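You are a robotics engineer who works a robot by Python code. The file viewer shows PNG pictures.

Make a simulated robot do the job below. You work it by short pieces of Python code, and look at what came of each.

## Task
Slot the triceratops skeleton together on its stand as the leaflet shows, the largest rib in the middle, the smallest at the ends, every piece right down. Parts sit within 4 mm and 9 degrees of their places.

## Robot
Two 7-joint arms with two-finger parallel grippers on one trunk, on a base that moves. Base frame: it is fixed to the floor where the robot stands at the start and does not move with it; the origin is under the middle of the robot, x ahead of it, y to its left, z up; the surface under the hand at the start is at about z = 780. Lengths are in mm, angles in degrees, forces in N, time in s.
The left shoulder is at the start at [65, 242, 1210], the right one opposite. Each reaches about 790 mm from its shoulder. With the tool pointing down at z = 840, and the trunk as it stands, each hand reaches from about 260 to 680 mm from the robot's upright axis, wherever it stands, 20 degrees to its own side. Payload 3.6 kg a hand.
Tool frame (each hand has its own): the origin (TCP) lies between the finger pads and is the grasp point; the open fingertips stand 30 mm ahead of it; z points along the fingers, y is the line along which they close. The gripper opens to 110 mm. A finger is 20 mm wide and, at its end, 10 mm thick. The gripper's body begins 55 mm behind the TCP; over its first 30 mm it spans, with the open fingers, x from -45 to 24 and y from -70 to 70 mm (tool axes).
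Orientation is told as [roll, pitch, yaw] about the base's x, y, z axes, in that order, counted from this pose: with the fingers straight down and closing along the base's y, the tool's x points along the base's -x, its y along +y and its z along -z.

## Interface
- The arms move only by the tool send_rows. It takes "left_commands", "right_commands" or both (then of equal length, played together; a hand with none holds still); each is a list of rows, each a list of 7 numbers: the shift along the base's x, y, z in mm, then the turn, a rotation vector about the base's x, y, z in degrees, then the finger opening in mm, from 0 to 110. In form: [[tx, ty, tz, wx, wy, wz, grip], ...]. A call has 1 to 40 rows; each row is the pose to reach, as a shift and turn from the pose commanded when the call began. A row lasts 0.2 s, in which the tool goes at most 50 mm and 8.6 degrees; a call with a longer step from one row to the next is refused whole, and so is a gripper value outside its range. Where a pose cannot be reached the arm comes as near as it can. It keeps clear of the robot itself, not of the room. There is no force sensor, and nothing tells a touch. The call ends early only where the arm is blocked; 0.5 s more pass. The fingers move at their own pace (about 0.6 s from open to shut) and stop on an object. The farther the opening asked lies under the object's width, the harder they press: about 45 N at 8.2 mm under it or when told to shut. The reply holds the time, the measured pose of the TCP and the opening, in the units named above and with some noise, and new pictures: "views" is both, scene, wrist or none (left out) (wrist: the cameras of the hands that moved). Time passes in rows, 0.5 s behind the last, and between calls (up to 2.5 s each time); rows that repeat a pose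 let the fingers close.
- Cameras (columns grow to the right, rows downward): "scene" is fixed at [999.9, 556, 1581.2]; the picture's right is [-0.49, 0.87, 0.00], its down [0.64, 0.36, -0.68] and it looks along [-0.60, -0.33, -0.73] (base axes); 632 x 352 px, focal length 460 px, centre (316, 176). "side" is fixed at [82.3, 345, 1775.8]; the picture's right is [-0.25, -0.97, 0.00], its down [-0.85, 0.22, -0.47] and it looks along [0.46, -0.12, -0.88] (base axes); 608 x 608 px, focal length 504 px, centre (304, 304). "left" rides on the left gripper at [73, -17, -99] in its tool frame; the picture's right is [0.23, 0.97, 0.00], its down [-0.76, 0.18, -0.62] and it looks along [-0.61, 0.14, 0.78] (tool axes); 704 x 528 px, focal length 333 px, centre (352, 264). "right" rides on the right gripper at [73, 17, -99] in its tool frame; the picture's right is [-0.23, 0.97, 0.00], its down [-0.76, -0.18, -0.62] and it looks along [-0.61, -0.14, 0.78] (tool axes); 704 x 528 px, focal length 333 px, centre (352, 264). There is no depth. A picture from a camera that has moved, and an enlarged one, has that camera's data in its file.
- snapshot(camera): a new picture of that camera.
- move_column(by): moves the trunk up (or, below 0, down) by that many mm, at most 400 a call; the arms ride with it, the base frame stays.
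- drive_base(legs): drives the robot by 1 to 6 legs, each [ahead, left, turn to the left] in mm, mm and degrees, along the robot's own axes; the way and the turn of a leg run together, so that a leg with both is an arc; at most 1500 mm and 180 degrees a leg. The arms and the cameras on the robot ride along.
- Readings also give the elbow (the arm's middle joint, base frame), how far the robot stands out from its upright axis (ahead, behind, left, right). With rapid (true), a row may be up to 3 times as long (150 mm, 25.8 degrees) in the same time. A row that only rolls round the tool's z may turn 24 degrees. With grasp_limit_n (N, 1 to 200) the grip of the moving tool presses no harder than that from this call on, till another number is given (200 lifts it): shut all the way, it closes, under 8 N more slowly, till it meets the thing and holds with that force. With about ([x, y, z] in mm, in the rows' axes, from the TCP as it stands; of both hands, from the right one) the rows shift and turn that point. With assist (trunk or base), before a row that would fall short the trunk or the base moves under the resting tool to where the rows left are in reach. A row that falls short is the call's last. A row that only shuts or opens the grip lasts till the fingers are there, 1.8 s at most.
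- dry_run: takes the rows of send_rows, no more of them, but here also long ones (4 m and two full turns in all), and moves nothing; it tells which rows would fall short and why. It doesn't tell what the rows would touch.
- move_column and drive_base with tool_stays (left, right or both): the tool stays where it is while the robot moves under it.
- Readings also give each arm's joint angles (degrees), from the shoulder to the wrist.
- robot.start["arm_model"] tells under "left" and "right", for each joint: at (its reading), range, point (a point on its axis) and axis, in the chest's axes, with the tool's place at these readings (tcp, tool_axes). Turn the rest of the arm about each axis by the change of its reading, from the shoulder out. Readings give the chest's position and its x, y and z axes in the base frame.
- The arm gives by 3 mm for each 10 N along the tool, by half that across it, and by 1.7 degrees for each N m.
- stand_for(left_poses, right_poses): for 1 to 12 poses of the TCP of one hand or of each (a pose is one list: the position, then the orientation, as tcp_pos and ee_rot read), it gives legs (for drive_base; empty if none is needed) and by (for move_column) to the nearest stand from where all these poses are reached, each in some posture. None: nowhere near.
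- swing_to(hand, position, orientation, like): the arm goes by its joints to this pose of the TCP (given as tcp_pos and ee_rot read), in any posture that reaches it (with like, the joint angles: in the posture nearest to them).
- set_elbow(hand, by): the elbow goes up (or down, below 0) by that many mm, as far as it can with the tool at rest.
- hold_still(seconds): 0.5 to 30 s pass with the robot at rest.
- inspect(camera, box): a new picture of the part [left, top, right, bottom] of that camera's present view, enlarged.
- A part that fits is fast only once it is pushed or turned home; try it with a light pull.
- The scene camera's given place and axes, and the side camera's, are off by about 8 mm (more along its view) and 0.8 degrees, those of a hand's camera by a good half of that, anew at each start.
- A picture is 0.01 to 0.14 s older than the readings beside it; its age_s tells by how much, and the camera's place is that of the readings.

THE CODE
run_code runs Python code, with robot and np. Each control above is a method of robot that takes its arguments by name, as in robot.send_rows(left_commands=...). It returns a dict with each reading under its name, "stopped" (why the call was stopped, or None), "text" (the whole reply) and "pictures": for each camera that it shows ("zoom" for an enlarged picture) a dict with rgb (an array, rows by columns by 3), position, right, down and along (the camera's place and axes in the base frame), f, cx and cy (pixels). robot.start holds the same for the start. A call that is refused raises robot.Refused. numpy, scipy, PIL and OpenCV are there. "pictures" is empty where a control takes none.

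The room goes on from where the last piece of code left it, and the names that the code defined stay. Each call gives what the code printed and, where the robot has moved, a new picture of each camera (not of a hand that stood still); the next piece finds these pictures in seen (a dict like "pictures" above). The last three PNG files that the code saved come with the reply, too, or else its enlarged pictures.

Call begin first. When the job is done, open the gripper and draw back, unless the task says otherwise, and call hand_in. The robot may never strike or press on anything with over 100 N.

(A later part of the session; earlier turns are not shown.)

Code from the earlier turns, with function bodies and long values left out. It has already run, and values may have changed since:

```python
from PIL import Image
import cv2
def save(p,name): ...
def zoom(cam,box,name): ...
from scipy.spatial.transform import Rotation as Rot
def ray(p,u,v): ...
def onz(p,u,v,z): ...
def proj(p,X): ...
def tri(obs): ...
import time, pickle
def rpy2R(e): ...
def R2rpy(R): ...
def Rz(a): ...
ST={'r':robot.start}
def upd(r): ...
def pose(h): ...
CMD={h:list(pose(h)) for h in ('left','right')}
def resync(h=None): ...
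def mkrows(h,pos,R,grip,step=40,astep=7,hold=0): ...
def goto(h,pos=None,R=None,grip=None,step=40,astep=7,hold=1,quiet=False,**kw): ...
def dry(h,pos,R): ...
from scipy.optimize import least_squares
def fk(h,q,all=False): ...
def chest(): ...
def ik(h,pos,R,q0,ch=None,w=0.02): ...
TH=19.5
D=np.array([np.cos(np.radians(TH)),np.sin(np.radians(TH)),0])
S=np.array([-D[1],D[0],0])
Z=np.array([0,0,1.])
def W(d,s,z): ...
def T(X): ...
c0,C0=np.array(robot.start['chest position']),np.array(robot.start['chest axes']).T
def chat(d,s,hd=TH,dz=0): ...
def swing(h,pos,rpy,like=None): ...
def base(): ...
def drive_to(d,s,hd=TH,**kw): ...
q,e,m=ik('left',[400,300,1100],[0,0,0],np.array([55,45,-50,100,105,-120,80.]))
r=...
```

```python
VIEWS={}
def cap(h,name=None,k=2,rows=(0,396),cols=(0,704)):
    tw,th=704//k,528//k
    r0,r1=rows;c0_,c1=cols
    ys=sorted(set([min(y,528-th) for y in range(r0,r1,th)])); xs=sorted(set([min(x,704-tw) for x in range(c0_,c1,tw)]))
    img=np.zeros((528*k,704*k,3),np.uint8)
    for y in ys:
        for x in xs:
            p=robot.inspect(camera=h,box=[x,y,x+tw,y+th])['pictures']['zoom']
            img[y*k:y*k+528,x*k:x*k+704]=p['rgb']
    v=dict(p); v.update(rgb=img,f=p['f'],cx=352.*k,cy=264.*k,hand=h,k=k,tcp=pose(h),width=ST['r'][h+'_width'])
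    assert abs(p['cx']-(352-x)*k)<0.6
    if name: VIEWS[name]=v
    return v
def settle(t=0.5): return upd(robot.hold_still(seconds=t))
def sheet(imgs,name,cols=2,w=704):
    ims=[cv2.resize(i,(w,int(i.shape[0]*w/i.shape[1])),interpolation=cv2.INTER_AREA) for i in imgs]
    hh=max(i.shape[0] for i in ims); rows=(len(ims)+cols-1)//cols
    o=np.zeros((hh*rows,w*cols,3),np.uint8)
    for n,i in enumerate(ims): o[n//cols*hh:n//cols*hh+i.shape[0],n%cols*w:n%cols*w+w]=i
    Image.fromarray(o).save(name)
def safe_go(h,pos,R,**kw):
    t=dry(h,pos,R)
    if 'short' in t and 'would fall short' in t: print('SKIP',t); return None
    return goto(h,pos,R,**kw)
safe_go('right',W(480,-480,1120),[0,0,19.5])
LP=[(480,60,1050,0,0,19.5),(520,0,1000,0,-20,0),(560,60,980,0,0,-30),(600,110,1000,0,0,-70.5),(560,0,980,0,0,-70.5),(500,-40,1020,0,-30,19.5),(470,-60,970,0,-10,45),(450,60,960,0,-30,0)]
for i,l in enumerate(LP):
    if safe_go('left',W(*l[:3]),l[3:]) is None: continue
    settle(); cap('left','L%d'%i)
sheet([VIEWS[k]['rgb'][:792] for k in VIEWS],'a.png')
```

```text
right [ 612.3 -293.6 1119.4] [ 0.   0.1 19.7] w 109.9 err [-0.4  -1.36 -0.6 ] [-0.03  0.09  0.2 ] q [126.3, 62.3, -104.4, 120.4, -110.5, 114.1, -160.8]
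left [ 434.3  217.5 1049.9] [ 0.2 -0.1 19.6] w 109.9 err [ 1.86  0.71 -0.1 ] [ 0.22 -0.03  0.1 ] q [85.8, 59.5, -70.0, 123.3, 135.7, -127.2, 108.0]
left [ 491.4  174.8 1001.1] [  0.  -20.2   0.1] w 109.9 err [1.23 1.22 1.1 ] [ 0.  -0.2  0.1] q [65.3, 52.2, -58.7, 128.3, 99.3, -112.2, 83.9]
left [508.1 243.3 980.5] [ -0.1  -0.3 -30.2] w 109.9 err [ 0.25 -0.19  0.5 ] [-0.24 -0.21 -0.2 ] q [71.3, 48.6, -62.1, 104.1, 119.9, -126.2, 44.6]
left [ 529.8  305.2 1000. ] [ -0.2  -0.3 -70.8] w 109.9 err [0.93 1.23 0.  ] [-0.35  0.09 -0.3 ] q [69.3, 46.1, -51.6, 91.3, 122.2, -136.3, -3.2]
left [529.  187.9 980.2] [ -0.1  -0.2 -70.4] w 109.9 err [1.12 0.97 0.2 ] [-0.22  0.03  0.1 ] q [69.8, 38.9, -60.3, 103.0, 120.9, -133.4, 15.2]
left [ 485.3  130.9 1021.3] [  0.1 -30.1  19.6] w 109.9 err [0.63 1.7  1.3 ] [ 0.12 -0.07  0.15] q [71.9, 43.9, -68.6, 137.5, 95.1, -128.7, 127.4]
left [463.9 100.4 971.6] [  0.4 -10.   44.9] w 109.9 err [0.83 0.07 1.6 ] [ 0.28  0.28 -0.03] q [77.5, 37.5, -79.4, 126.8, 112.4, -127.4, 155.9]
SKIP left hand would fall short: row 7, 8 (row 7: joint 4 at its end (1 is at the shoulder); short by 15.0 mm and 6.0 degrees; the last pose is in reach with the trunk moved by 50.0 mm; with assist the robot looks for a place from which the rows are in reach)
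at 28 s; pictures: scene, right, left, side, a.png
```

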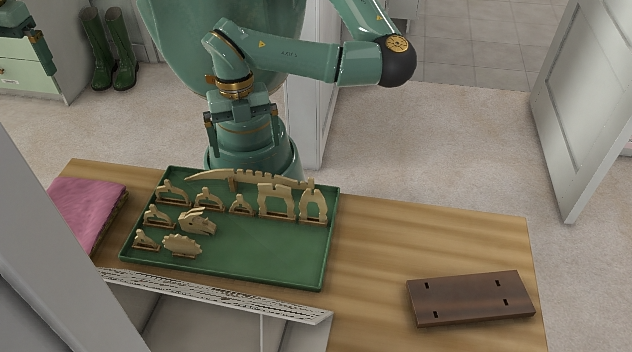

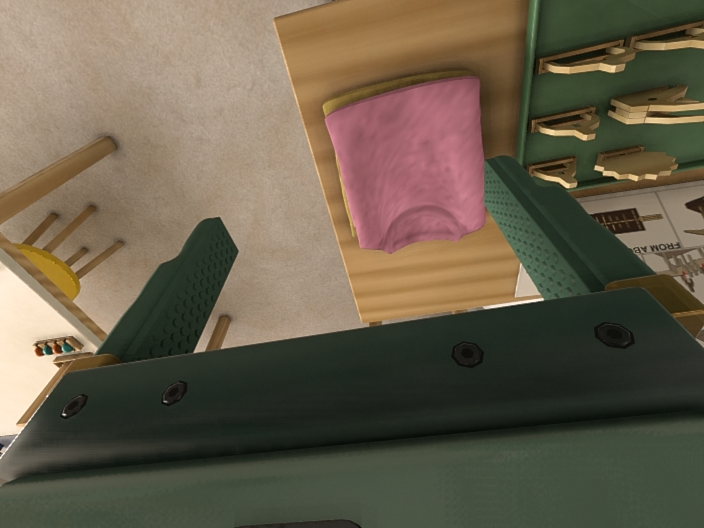

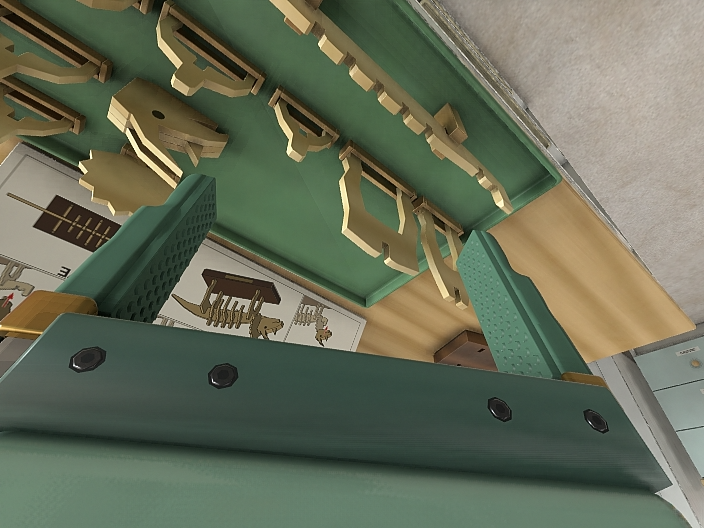

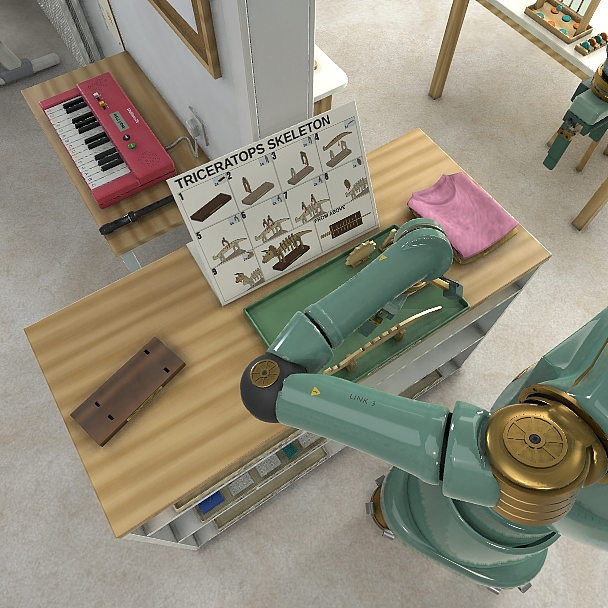

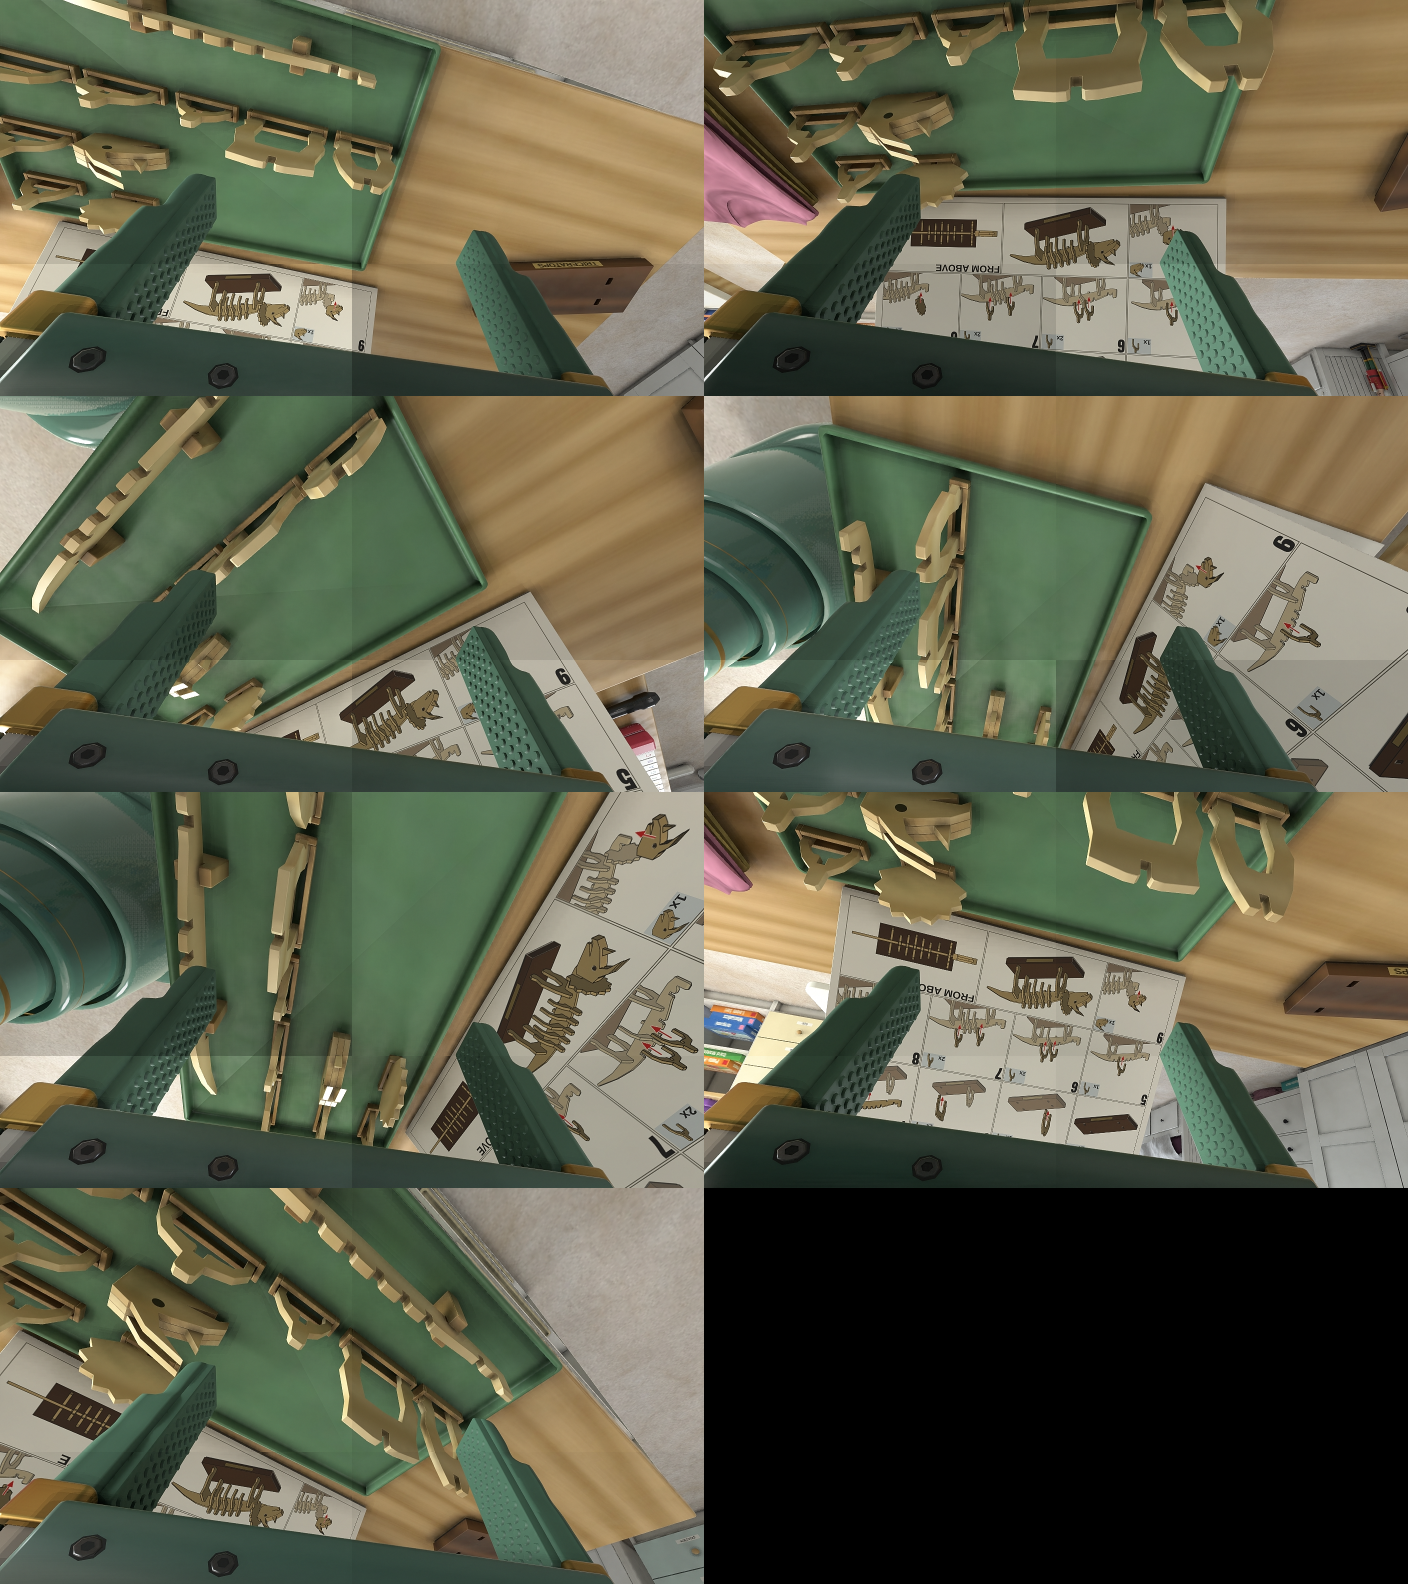

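```python
safe_go('left',W(500,150,1050),[0,0,19.5]); 
safe_go('left',W(560,300,1000),[0,0,30]); settle(); cap('left','Ls0')
qr=np.array(ST['r']['right_joint angles'])
RP=[(500,-250,1050,0,0,19.5),(520,-200,1000,0,-20,40),(560,-260,980,0,0,70),(600,-300,1000,0,0,109.5),(560,-200,980,0,0,109.5),(520,-160,1020,0,-30,19.5),(490,-150,970,0,-10,0)]
for l in RP:
    for q0 in (qr,[70,40,-60,110,-120,-120,20],[70,40,-60,110,60,-120,20]):
        q,e,m=ik('right',W(*l[:3]),l[3:],np.array(q0,float)); print(l,q.round(0),round(e,1),round(m))
```

```text
left [ 422.   308.3 1049.7] [ 0.2  0.  19.4] w 109.9 err [ 0.75  0.   -0.3 ] [ 0.19  0.07 -0.1 ] q [75.1, 68.6, -57.3, 115.0, 135.5, -131.2, 91.4]
left [ 428.4  470.1 1000.7] [ 0.1 -0.1 30. ] w 109.9 err [0.66 0.38 0.7 ] [ 0.14 -0.04  0.  ] q [65.0, 67.4, -48.2, 83.1, 119.7, -123.6, 63.4]
(500, -250, 1050, 0, 0, 19.5) [ 107.   22.  -96.  107. -114.  103. -128.] 0.0 37
(500, -250, 1050, 0, 0, 19.5) [ 166.  -21. -147.  114. -164.  -42.   45.] 70.8 0
(500, -250, 1050, 0, 0, 19.5) [ 103.   22.  -90.  107.  131. -110.  120.] 0.0 33
(520, -200, 1000, 0, -20, 40) [ 100.   18.  -98.  112. -138.   92. -130.] 0.0 26
(520, -200, 1000, 0, -20, 40) [ 141.   -7. -141.  112.  -89.   30. -104.] 0.1 6
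(520, -200, 1000, 0, -20, 40) [  78.   17.  -76.  112.   98. -120.  108.] 0.0 32
(560, -260, 980, 0, 0, 70) [ 120.   12. -128.   98.  -90.   65. -172.] 18.4 0
(560, -260, 980, 0, 0, 70) [  93.  -22. -147.    2. -164. -131.   21.] 115.1 0
(560, -260, 980, 0, 0, 70) [  82.   20.  -77.   94.  118. -122.   63.] 0.0 42
(600, -300, 1000, 0, 0, 109.5) [ 135.    7. -147.  113. -103.   34. -172.] 97.2 0
(600, -300, 1000, 0, 0, 109.5) [  96.  -16. -147.    2. -164. -130.  -25.] 97.7 0
(600, -300, 1000, 0, 0, 109.5) [  80.   22.  -69.   87.  120. -130.   18.] 0.0 34
(560, -200, 980, 0, 0, 109.5) [ 133.   -7. -143.  107.  -90.   32. -172.] 78.9 0
(560, -200, 980, 0, 0, 109.5) [ 102.  -23. -147.   20. -164. -118.  -17.] 100.4 0
(560, -200, 980, 0, 0, 109.5) [  79.    9.  -72.   85.  116. -129.   28.] 0.0 32
(520, -160, 1020, 0, -30, 19.5) [ 103.    6.  -99.  109. -150.  106. -108.] 0.0 14
(520, -160, 1020, 0, -30, 19.5) [ 150.  -23. -140.  109.  -89.   34.  -73.] 0.1 0
(520, -160, 1020, 0, -30, 19.5) [  86.    6.  -85.  109.   97. -128.  142.] 0.0 29
(490, -150, 970, 0, -10, 0) [  95.    2.  -97.   98. -136.  106.  -98.] 0.0 25
(490, -150, 970, 0, -10, 0) [ 153.  -23. -147.  111. -164.  -20.   53.] 74.6 0
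(490, -150, 970, 0, -10, 0) [  89.    3.  -91.   98.  111. -115.  152.] 0.0 20
at 32 s; pictures: scene, left, side, 094_zoom.png, 095_zoom.png, 096_zoom.png
```

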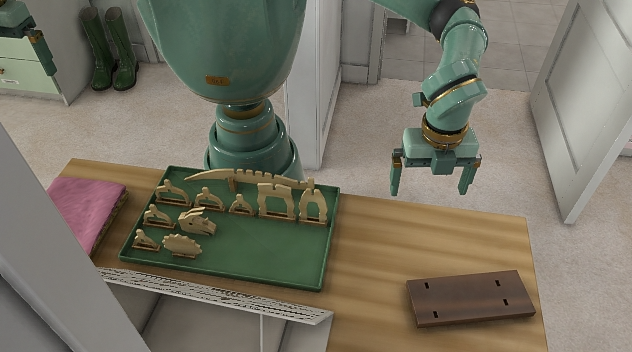

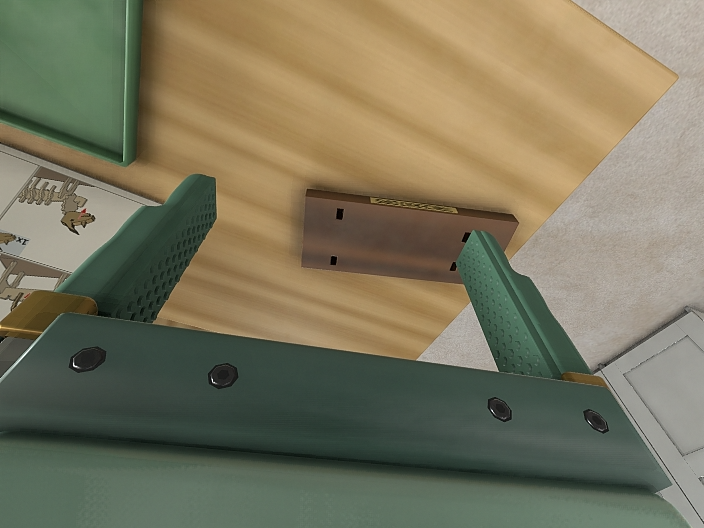

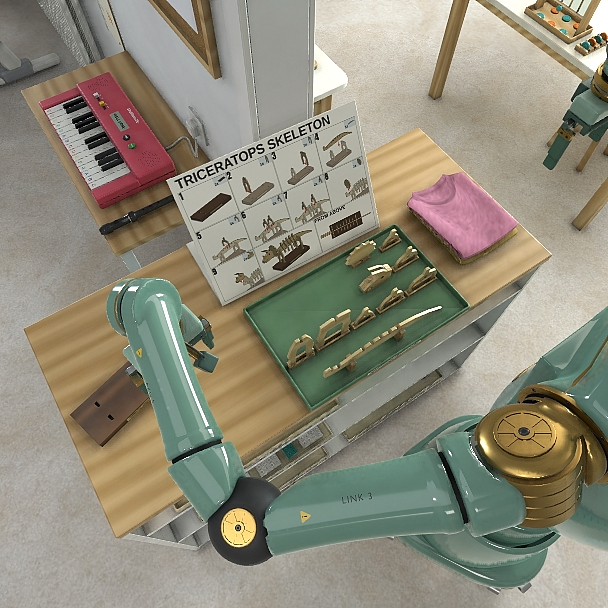

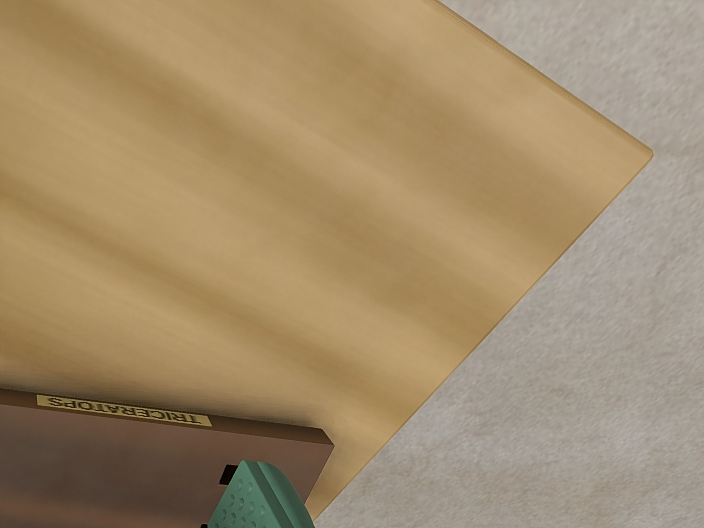

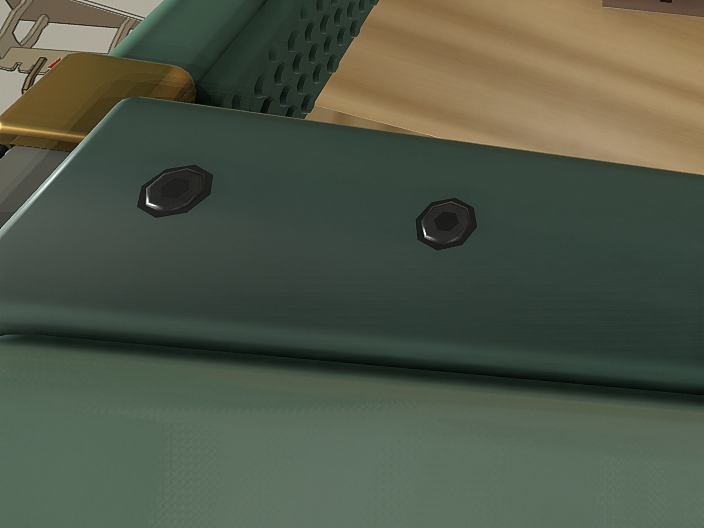

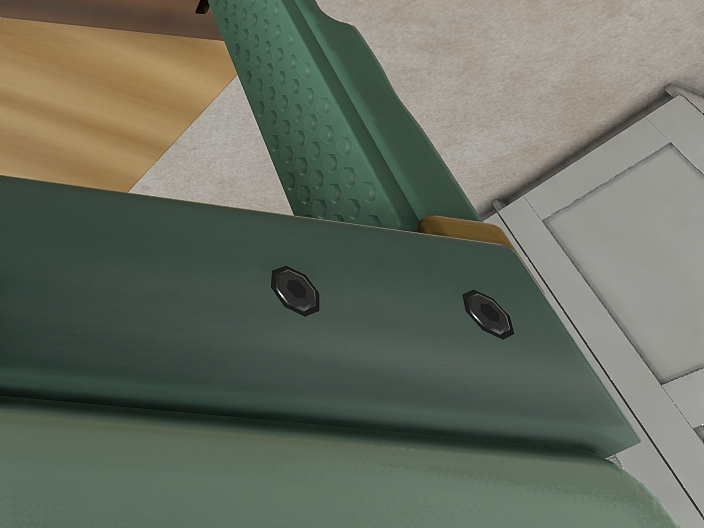

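```python
q,e,m=ik('right',W(500,-450,1100),[0,0,50],np.array([95,40,-80,110,130,-115,90.])); print(q,e,m)
swing('right',W(500,-450,1100),[0,0,50],q)
RP=[(500,-250,1050,0,0,30),(520,-200,1000,0,-20,40),(560,-260,980,0,0,70),(600,-300,1000,0,0,109.5),(560,-200,980,0,0,109.5),(520,-160,1020,0,-30,19.5),(490,-150,970,0,-10,5)]
for i,l in enumerate(RP):
    if safe_go('right',W(*l[:3]),l[3:]) is None: continue
    settle(); cap('right','R%d'%i)
sheet([VIEWS[k]['rgb'][:792] for k in VIEWS if k[0]=='R'],'a.png')
```

```text
[ 101.18   56.23  -79.    117.31  143.65 -126.98   76.89] 0.0031226570656587367 20.3543311803202
right None [623.3, -256.1, 1099.4] [0.1, -0.2, 50.3] [103.2, 56.6, -81.2, 117.4, 143.3, -125.1, 75.2] [551.6, -532.6, 1233.1]
right [ 556.4  -68.8 1049.7] [-0.1  0.2 29.8] w 109.9 err [ 1.63 -0.04 -0.3 ] [-0.19  0.12 -0.2 ] q [102.4, 22.5, -89.7, 107.1, 131.2, -110.8, 110.5]
right [557.3 -16.  999.6] [ -0.1 -19.9  40.2] w 109.9 err [ 0.37 -1.05 -0.4 ] [-0.14  0.02  0.17] q [89.9, 18.3, -88.2, 112.2, 97.2, -104.5, 106.3]
right [615.7 -58.8 980.1] [ 0.2 -0.1 70. ] w 109.9 err [ 1.03 -0.65  0.1 ] [0.16 0.15 0.  ] q [88.2, 21.0, -85.2, 93.7, 118.3, -112.0, 58.4]
right [667.3 -81.5 999.6] [ -0.1  -0.1 109.5] w 109.9 err [ 1.57  1.01 -0.4 ] [ 0.13 -0.06 -0.  ] q [85.4, 23.2, -76.2, 87.2, 120.4, -121.7, 13.8]
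right [595.1  -2.  979.4] [ -0.1   0.  109.3] w 109.9 err [ 0.46 -0.4  -0.6 ] [ 0.03 -0.09 -0.2 ] q [84.5, 10.1, -80.0, 85.8, 117.0, -119.0, 24.4]
right [ 543.9   22.6 1019.6] [  0.2 -30.1  19.3] w 109.9 err [ 0.32 -0.16 -0.4 ] [ 0.2  -0.04 -0.1 ] q [97.2, 6.2, -94.6, 109.0, 96.3, -113.3, 140.9]
right [513.2  22.3 970.8] [ -0.2 -10.1   5. ] w 109.9 err [1.23 0.13 0.8 ] [-0.19 -0.12 -0.03] q [92.1, 3.1, -94.2, 98.5, 110.2, -109.5, 145.8]
at 54 s; pictures: scene, right, side, a.png
```

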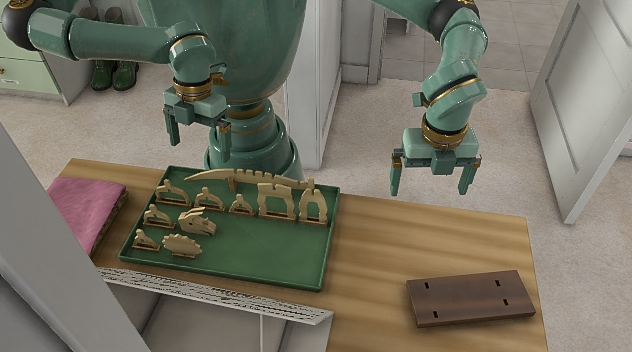

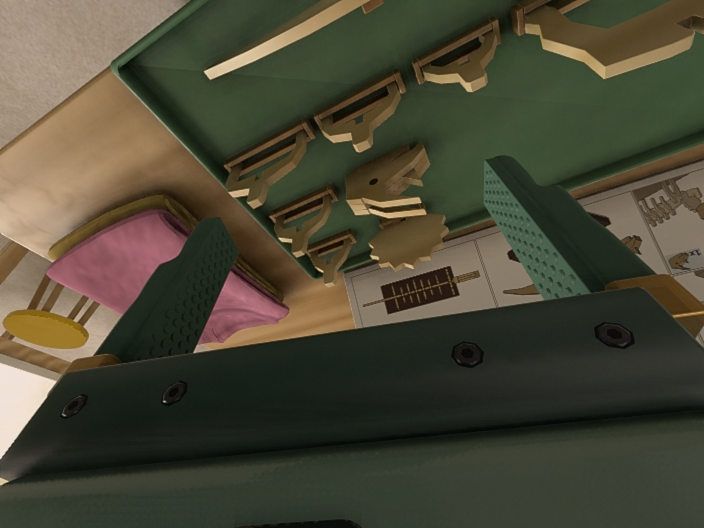

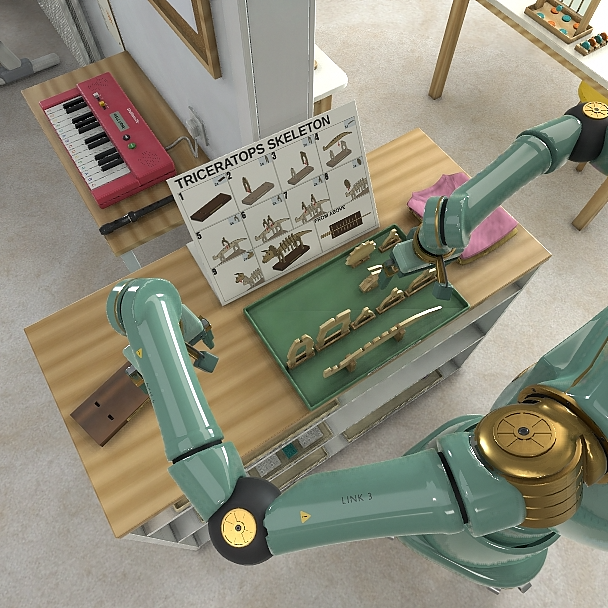

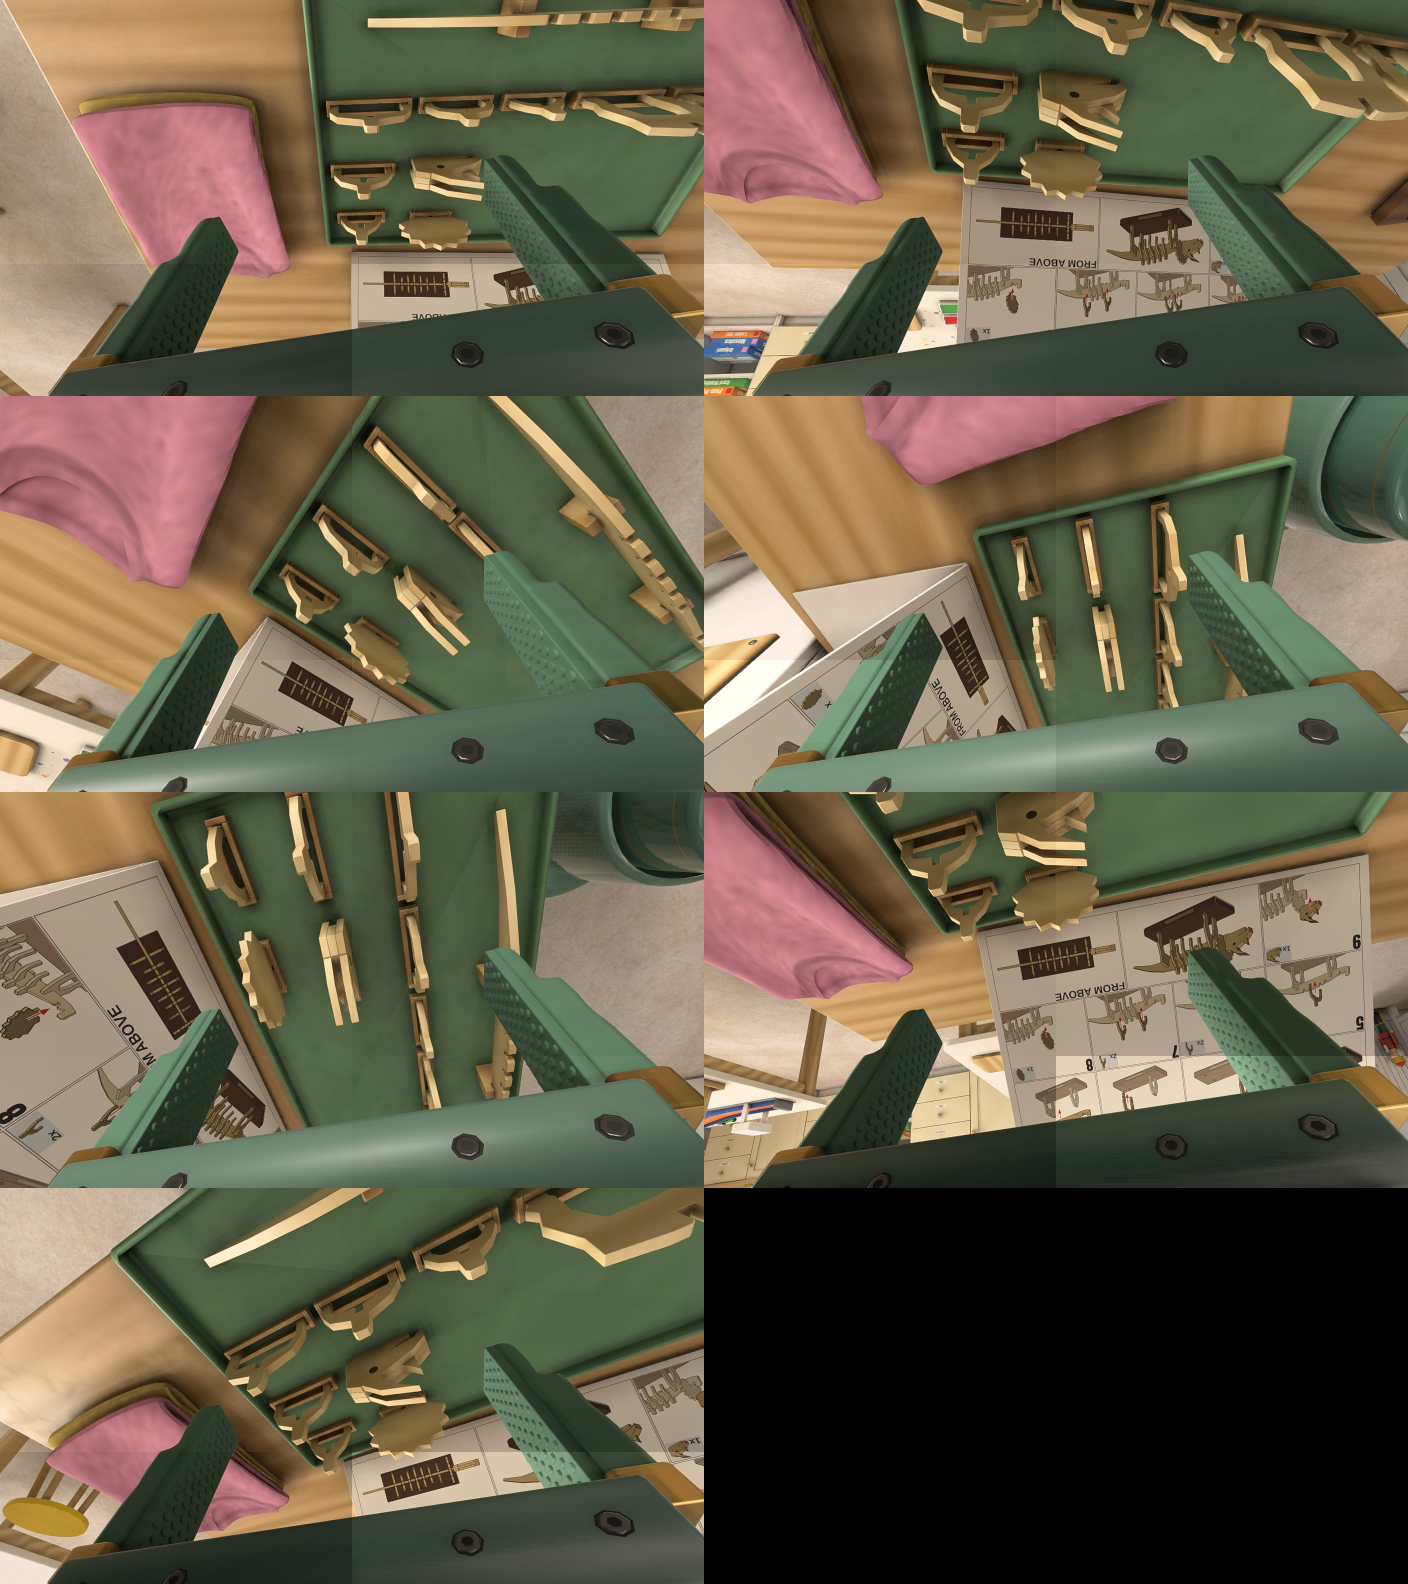

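```python
bl=tri([(VIEWS['L5'],2*481,2*183),(VIEWS['L1'],2*522,2*199),(VIEWS['L2'],2*531,2*197),(VIEWS['L3'],2*502,2*88)])
br=tri([(VIEWS['R2'],2*268,2*221),(VIEWS['R3'],2*262,2*168),(VIEWS['R4'],2*157,2*69),(VIEWS['R0'],2*352,2*253)])
print(T(bl[0]),bl[1],T(br[0]),br[1])
tl=np.array([761.7,439.5,1056.6]); 
ex=br[0]-bl[0]; ex/=np.linalg.norm(ex); ey=tl-bl[0]; ey-=ex*(ey@ex); Hh=np.linalg.norm(ey); ey/=Hh; O=bl[0]
print(ex,ey,Hh,np.linalg.norm(br[0]-bl[0]))
def warp(v,O,ex,ey,xr,yr,sc_,interp=cv2.INTER_CUBIC):
    xs=np.arange(int((xr[1]-xr[0])*sc_)); ys=np.arange(int((yr[1]-yr[0])*sc_))
    gx,gy=np.meshgrid(xr[0]+(xs+.5)/sc_,yr[1]-(ys+.5)/sc_)
    X=O+gx[...,None]*ex+gy[...,None]*ey
    uv=proj(v,X.reshape(-1,3)).reshape(gx.shape+(2,)).astype(np.float32)
    front=((X-v['position'])@v['along'])>1
    uv[~front]=-10
    return cv2.remap(v['rgb'],uv[...,0]-.5,uv[...,1]-.5,interp),uv
names=[k for k in VIEWS if k[1].isdigit()]
RECT={k:warp(VIEWS[k],O,ex,ey,(0,380),(0,290),2.5) for k in names}
sheet([RECT[k][0] for k in names],'a.png',cols=4,w=380)
```

```text
[720.63 154.41 790.19] [1.7434695009075878, 1.5422707085804215, 1.2009979522461904, 1.1485083178161055] [ 705.22 -262.27  771.13] [1.064049281077199, 1.0740212063502743, 3.229070054805183, 2.016627317570848]
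[ 0.3  -0.95 -0.05] [0.47 0.1  0.88] 302.05001513058585 417.4013525839088
at 54 s; pictures: a.png
```

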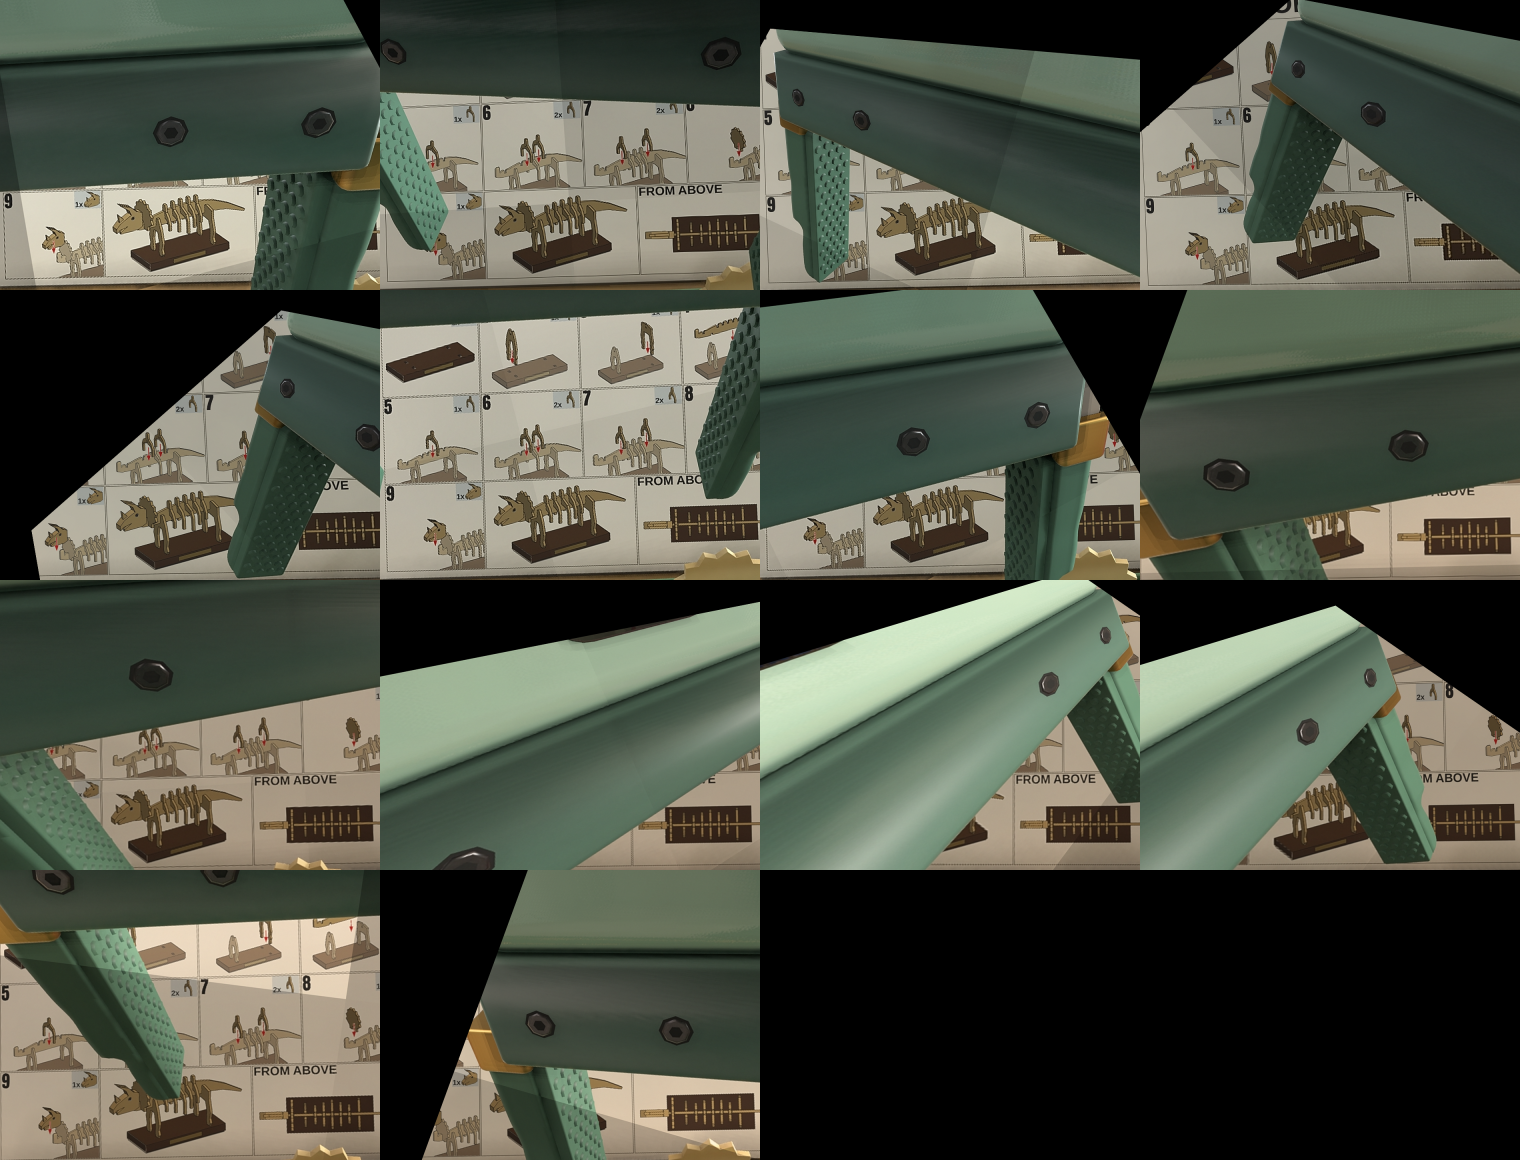

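```python
sift=cv2.SIFT_create(contrastThreshold=0.02)
GM={}
def gmask(h,k):
    m=np.full((528*k,704*k),255,np.uint8)
    if h=='left': polys=[[(0,325),(30,285),(60,285),(135,203),(160,200),(190,168),(222,172),(222,225),(165,320),(490,365),(450,265),(470,224),(495,228),(520,266),(535,274),(595,368),(615,372),(704,480),(704,528),(0,528)]]
    else: polys=[[(0,470),(65,356),(95,350),(155,260),(180,248),(200,214),(222,210),(245,250),(203,346),(534,294),(478,205),(478,155),(510,148),(535,176),(565,180),(655,268),(680,270),(704,290),(704,528),(0,528)]]
    cv2.fillPoly(m,[(np.array(p)*k).astype(np.int32) for p in polys],0); return m
RECT={k:warp(VIEWS[k],O,ex,ey,(0,430),(0,290),2.5) for k in names}
FE={}
for k in names:
    img,uv=RECT[k]; m=cv2.remap(gmask(VIEWS[k]['hand'],2),uv[...,0],uv[...,1],cv2.INTER_NEAREST); m=cv2.erode(m,np.ones((9,9),np.uint8))
    g=cv2.cvtColor(img,cv2.COLOR_RGB2GRAY)
    kp,de=sift.detectAndCompute(g,m); pts=np.array([p.pt for p in kp])-0.25
    X=O+((pts[:,0]+.5)/2.5)[:,None]*ex+(290-(pts[:,1]+.5)/2.5)[:,None]*ey
    FE[k]=(pts,de,proj(VIEWS[k],X))
bf=cv2.BFMatcher(); PAIRS=[]
for i,a in enumerate(names):
    for b in names[i+1:]:
        ms=bf.knnMatch(FE[a][1],FE[b][1],k=2)
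        g=[(m.queryIdx,m.trainIdx) for m,n in ms if m.distance<0.75*n.distance and np.linalg.norm(FE[a][0][m.queryIdx]-FE[b][0][m.trainIdx])<50]
        if len(g)<10: continue
        g=np.array(g); Hm,inl=cv2.findHomography(FE[a][0][g[:,0]],FE[b][0][g[:,1]],cv2.RANSAC,1.2)
        if Hm is None or inl.sum()<10: continue
        g=g[inl.ravel()>0]; 
        if len(g)>60: g=g[np.random.choice(len(g),60,replace=False)]
        PAIRS.append((a,b,FE[a][2][g[:,0]],FE[b][2][g[:,1]]))
print(len(PAIRS),sum(len(p[2]) for p in PAIRS))
def corr(v,x):
    Rc=np.array([v['right'],v['down'],v['along']]).T
    U,_,Vt=np.linalg.svd(Rc); Rc=U@Vt
    R2=Rc@Rot.from_rotvec(x[3:6],degrees=True).as_matrix()
    o=dict(v); o.update(position=np.array(v['position'])+Rc@x[:3],right=R2[:,0],down=R2[:,1],along=R2[:,2])
    if len(x)>6: o['f']=v['f']*(1+x[6]/100)
    return o
def rays(v,uv):
    d=v['along']+np.outer((uv[:,0]-v['cx'])/v['f'],v['right'])+np.outer((uv[:,1]-v['cy'])/v['f'],v['down']); return d
def resid(x,usef=False,pairs=None):
    xl,xr=x[:7].copy(),x[7:14].copy()
    if not usef: xl[6]=xr[6]=0
    n=np.cross(ex,ey)+x[14]*ex/100+x[15]*ey/100; n/=np.linalg.norm(n); c=(O+200*ex+80*ey)@n+x[16]
    V={k:corr(VIEWS[k],xl if k[0]=='L' else xr) for k in names}
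    out=[]
    for a,b,ua,ub in (pairs or PAIRS):
        da=rays(V[a],ua); Xa=V[a]['position']+da*((c-V[a]['position']@n)/(da@n))[:,None]
        db=rays(V[b],ub); Xb=V[b]['position']+db*((c-V[b]['position']@n)/(db@n))[:,None]
        out.append((Xa-Xb).ravel())
    return np.concatenate(out+[1e-3*x])
for usef in (False,True):
    s=least_squares(resid,np.zeros(17),args=(usef,),loss='soft_l1',f_scale=0.3)
    print(usef,s.x[:7],s.x[7:14],s.x[14:],np.sqrt(np.mean(s.fun**2)),np.median(np.abs(s.fun)))
    if not usef: s0=s
```

```text
87 4565
False [ 4.26 -2.32  0.72  0.35 -0.28  0.27  0.  ] [ 1.77 -0.2   3.34 -0.59 -0.24 -0.13  0.  ] [-4.1   3.02  2.33] 0.5032584449703884 0.31563326453762386
True [ 5.23 -2.36 -3.65  0.22 -0.43  0.25  1.13] [ 1.02 -0.03 -1.16 -0.68 -0.12 -0.09  1.2 ] [-4.12  3.66  2.78] 0.4768338323893327 0.28436071666709495
at 54 s; pictures: none, as the robot has not moved
```

```python
def rays2(v,uv,k1=0,dc=(0,0)):
    a=(uv[:,0]-v['cx']-dc[0])/v['f']; b=(uv[:,1]-v['cy']-dc[1])/v['f']; r2=a*a+b*b; m=1+k1*r2
    return v['along']+np.outer(a*m,v['right'])+np.outer(b*m,v['down'])
def resid2(x,usef,usek,usec,perview,wv=(3,10)):
    xl,xr=x[:7].copy(),x[7:14].copy()
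    if not usef: xl[6]=xr[6]=0
    n=np.cross(ex,ey)+x[14]*ex/100+x[15]*ey/100; n/=np.linalg.norm(n); c=(O+200*ex+80*ey)@n+x[16]
    V={k:corr(VIEWS[k],xl if k[0]=='L' else xr) for k in names}
    ex_=[]
    if perview:
        pv=x[23:].reshape(-1,6)
        V={k:corr(V[k],pv[i]) for i,k in enumerate(names)}
        ex_=[(pv[:,:3]*wv[0]/10).ravel(),(pv[:,3:]*wv[1]/10).ravel()]
    K={'L':x[17]/100*usek,'R':x[18]/100*usek}; DC={'L':x[19:21]*usec,'R':x[21:23]*usec}
    out=[]
    for a,b,ua,ub in PAIRS:
        da=rays2(V[a],ua,K[a[0]],DC[a[0]]); Xa=V[a]['position']+da*((c-V[a]['position']@n)/(da@n))[:,None]
        db=rays2(V[b],ub,K[b[0]],DC[b[0]]); Xb=V[b]['position']+db*((c-V[b]['position']@n)/(db@n))[:,None]
        out.append((Xa-Xb).ravel())
    return np.concatenate(out+[1e-3*x]+ex_)
NR=3*sum(len(p[2]) for p in PAIRS)
for a in [(0,1,0,0),(1,1,0,0),(1,1,1,0),(0,0,0,1),(1,1,0,1)]:
    x0=np.r_[s0.x,np.zeros(6),np.zeros(6*len(names) if a[3] else 0)]
    s=least_squares(resid2,x0,args=a,loss='soft_l1',f_scale=0.3,max_nfev=20)
    print(a,s.x[:7],s.x[7:14],s.x[14:23],np.sqrt(np.mean(s.fun[:NR]**2)),np.median(np.abs(s.fun[:NR])))
    if a[3]: print(s.x[23:].reshape(-1,6))
```

```text
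(0, 1, 0, 0) [ 3.93 -2.18  0.45  0.36 -0.25  0.29  0.  ] [ 2.11 -0.35  3.89 -0.61 -0.31 -0.11  0.  ] [-4.08  3.13  2.35 -0.09  0.47  0.    0.    0.    0.  ] 0.4961564357342807 0.3091771508151169
(1, 1, 0, 0) [ 6.16 -2.13 -9.34  0.25 -0.57  0.24  2.38] [ 1.09 -0.2  -0.87 -0.7  -0.15 -0.06  1.13] [-4.3   3.75  2.48 -1.41  0.03  0.    0.    0.    0.  ] 0.45724355120828425 0.2782340656183351
(1, 1, 1, 0) [ 6.64 -1.36 -1.75 -0.14 -0.2   0.22  0.59] [ 1.18  0.03 -6.67 -0.84  0.13 -0.06  2.51] [-4.13  3.86  2.7   0.06 -0.9   5.52  5.76  3.56  2.01] 0.4293328050843209 0.27236739005763866
(0, 0, 0, 1) [-11.15  21.06  10.2    0.43  -0.03   0.34   0.  ] [15.08 23.64 12.64 -0.21 -0.22 -0.12  0.  ] [-3.96  2.92 46.84 -0.   -0.    0.    0.    0.    0.  ] 0.09219287891291483 0.04490992885916967
[[-11.71  -9.    -0.02   0.19   0.09   0.06]
 [ -1.19  -2.32   2.67   0.06  -0.05  -0.  ]
 [ -3.77   1.66  -3.42   0.01  -0.09  -0.07]
 [  0.28  10.51   7.11  -0.08  -0.05  -0.01]
 [  9.49   1.6   -3.71  -0.12  -0.09  -0.05]
 [  1.29  -4.55   7.43   0.     0.04   0.07]
 [  0.91   0.19  -4.63  -0.05   0.14  -0.02]
 [  8.73  -6.64  -0.06   0.05  -0.1    0.05]
 [  2.04  -0.81   2.52   0.07  -0.03   0.03]
 [  4.62   2.78  -2.06  -0.13   0.01   0.04]
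 [ -0.23  11.2    6.71  -0.05   0.04  -0.03]
 [ -9.91   3.43  -3.03  -0.08   0.12   0.02]
 [ -1.48  -4.3    4.99   0.12  -0.03  -0.08]
 [ -1.42  -0.32  -5.98   0.02  -0.    -0.03]]
(1, 1, 0, 1) [-11.09  21.04   9.83   0.42  -0.05   0.34   0.1 ] [15.11 23.71 12.32 -0.21 -0.23 -0.12  0.07] [-3.97  2.94 46.86 -0.06  0.01 -0.    0.    0.    0.  ] 0.0922178358159539 0.04460631749168442
[[-11.55  -8.95  -0.02   0.19   0.07   0.06]
 [ -1.18  -2.28   2.67   0.06  -0.05   0.  ]
 [ -3.79   1.71  -3.38   0.02  -0.08  -0.07]
 [  0.27  10.53   7.18  -0.09  -0.04  -0.01]
 [  9.4    1.65  -3.65  -0.12  -0.07  -0.05]
 [  1.29  -4.52   7.4    0.     0.04   0.07]
 [  0.94   0.17  -4.63  -0.06   0.13  -0.02]
 [  8.7   -6.63  -0.08   0.06  -0.09   0.05]
 [  1.98  -0.81   2.55   0.07  -0.03   0.03]
 [  4.56   2.72  -2.01  -0.13   0.02   0.04]
 [ -0.25  11.13   6.78  -0.05   0.05  -0.02]
 [ -9.88   3.31  -2.89  -0.09   0.11   0.02]
 [ -1.46  -4.37   5.02   0.11  -0.03  -0.08]
 [ -1.33  -0.31  -5.96   0.03  -0.02  -0.04]]
at 54 s; pictures: none, as the robot has not moved
```

```python
def resid3(x,sp=0.5,sa=0.1,spx=1.0):
    xl,xr=x[:6],x[6:12]
    n=np.cross(ex,ey)+x[12]*ex/100+x[13]*ey/100; n/=np.linalg.norm(n); c=(O+200*ex+80*ey)@n+x[14]
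    pv=x[15:].reshape(-1,6)
    V={k:corr(corr(VIEWS[k],xl if k[0]=='L' else xr),pv[i]) for i,k in enumerate(names)}
    out=[]
    for a,b,ua,ub in PAIRS:
        da=rays(V[a],ua); Xa=V[a]['position']+da*((c-V[a]['position']@n)/(da@n))[:,None]
        db=rays(V[b],ub); Xb=V[b]['position']+db*((c-V[b]['position']@n)/(db@n))[:,None]
        out.append((proj(V[b],Xa)-ub).ravel()/spx); out.append((proj(V[a],Xb)-ua).ravel()/spx)
    return np.concatenate(out+[(pv[:,:3]/sp).ravel(),(pv[:,3:]/sa).ravel(),x[:3]/5,x[3:6]/.6,x[6:9]/5,x[9:12]/.6])
x0=np.r_[s0.x[:6],s0.x[7:13],s0.x[14:],np.zeros(6*len(names))]
s=least_squares(resid3,x0,max_nfev=25)
NR=4*sum(len(p[2]) for p in PAIRS)
cov=np.linalg.inv(s.jac.T@s.jac); sd_=np.sqrt(np.diag(cov))
print(s.x[:6],sd_[:6]); print(s.x[6:12],sd_[6:12]); print(s.x[12:15],np.sqrt(np.mean(s.fun[:NR]**2)))
print(s.x[15:].reshape(-1,6)); s3=s
CAL={'left':s.x[:6].copy(),'right':s.x[6:12].copy()}
```

```text
[ 2.03 -3.4   0.83  0.31  0.01  0.3 ] [0.49 0.75 0.69 0.05 0.08 0.09]
[ 1.78  1.    3.92 -0.29 -0.21 -0.16] [0.46 0.76 0.69 0.06 0.08 0.09]
[-3.9   2.76  2.54] 0.237909096332115
[[-0.63 -0.16  0.56  0.05  0.01  0.01]
 [ 0.18 -0.1  -0.17  0.04 -0.03  0.02]
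 [ 0.43 -0.    0.17  0.02  0.02 -0.03]
 [-0.33 -0.01 -0.34 -0.   -0.03  0.04]
 [-0.02  0.06 -0.32 -0.03 -0.05 -0.  ]
 [-0.1  -0.16  0.24 -0.03  0.01  0.05]
 [ 0.49  0.34 -0.14 -0.03  0.07 -0.08]
 [ 0.04  0.3  -0.05 -0.11 -0.08  0.05]
 [-0.    0.08 -0.4   0.02 -0.01  0.01]
 [-0.18  0.05  0.83 -0.02 -0.06  0.06]
 [ 0.56 -0.06 -0.38  0.03  0.02 -0.06]
 [-0.02 -0.11 -0.34  0.    0.05 -0.02]
 [-0.25  0.04  0.56  0.05  0.02 -0.04]
 [-0.13 -0.28 -0.18  0.01  0.05 -0.  ]]
at 54 s; pictures: none, as the robot has not moved
```

```python
CV={}
for i,k in enumerate(names): CV[k]=corr(corr(VIEWS[k],CAL[VIEWS[k]['hand']]),s3.x[15:].reshape(-1,6)[i])
def look(h,name,k=4,rows=(0,396),cols=(0,704),wait=True):
    if wait: settle()
    v=cap(h,name,k,rows,cols); CV[name]=corr(v,CAL[h]); return CV[name]
safe_go('right',W(500,-300,1050),[0,0,30]); safe_go('right',W(480,-480,1080),[0,0,40])
safe_go('left',W(500,150,1020),[0,0,19.5])
safe_go('left',W(500,50,970),[0,-15,8]); look('left','A1')
safe_go('left',W(480,-60,960),[0,-10,8]); look('left','A2')
sheet([CV[k]['rgb'][:1584][::-1,::-1] for k in ('A1','A2')],'a.png',cols=1,w=1408)
```

```text
right [ 572.1 -114.8 1049.9] [ 0.  -0.1 30.1] w 109.9 err [ 0.64  1.09 -0.1 ] [ 0.05 -0.09  0.1 ] q [96.3, 31.2, -83.0, 112.6, 131.6, -118.5, 111.0]
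right [ 613.  -293.  1080.4] [ 0.3 -0.1 40.1] w 109.9 err [ 0.3  -0.76  0.4 ] [0.29 0.12 0.1 ] q [95.7, 63.6, -76.0, 122.2, 140.7, -125.8, 83.0]
left [ 422.4  308.5 1021.7] [ 0.4  0.  19.6] w 109.9 err [1.15 0.2  1.7 ] [0.38 0.13 0.1 ] q [68.4, 68.0, -55.2, 115.3, 128.6, -127.0, 88.4]
left [456.2 214.6 970.8] [  0.2 -14.8   7.9] w 109.9 err [1.57 0.56 0.8 ] [ 0.16  0.22 -0.05] q [55.5, 58.5, -52.9, 128.8, 99.6, -113.5, 85.7]
left [472.8 104.4 960.5] [  0.1 -10.1   8.2] w 109.9 err [0.3  0.73 0.5 ] [ 0.11 -0.09  0.22] q [65.5, 39.4, -67.5, 126.7, 105.9, -126.2, 111.0]
at 63 s; pictures: scene, right, left, side, a.png
```

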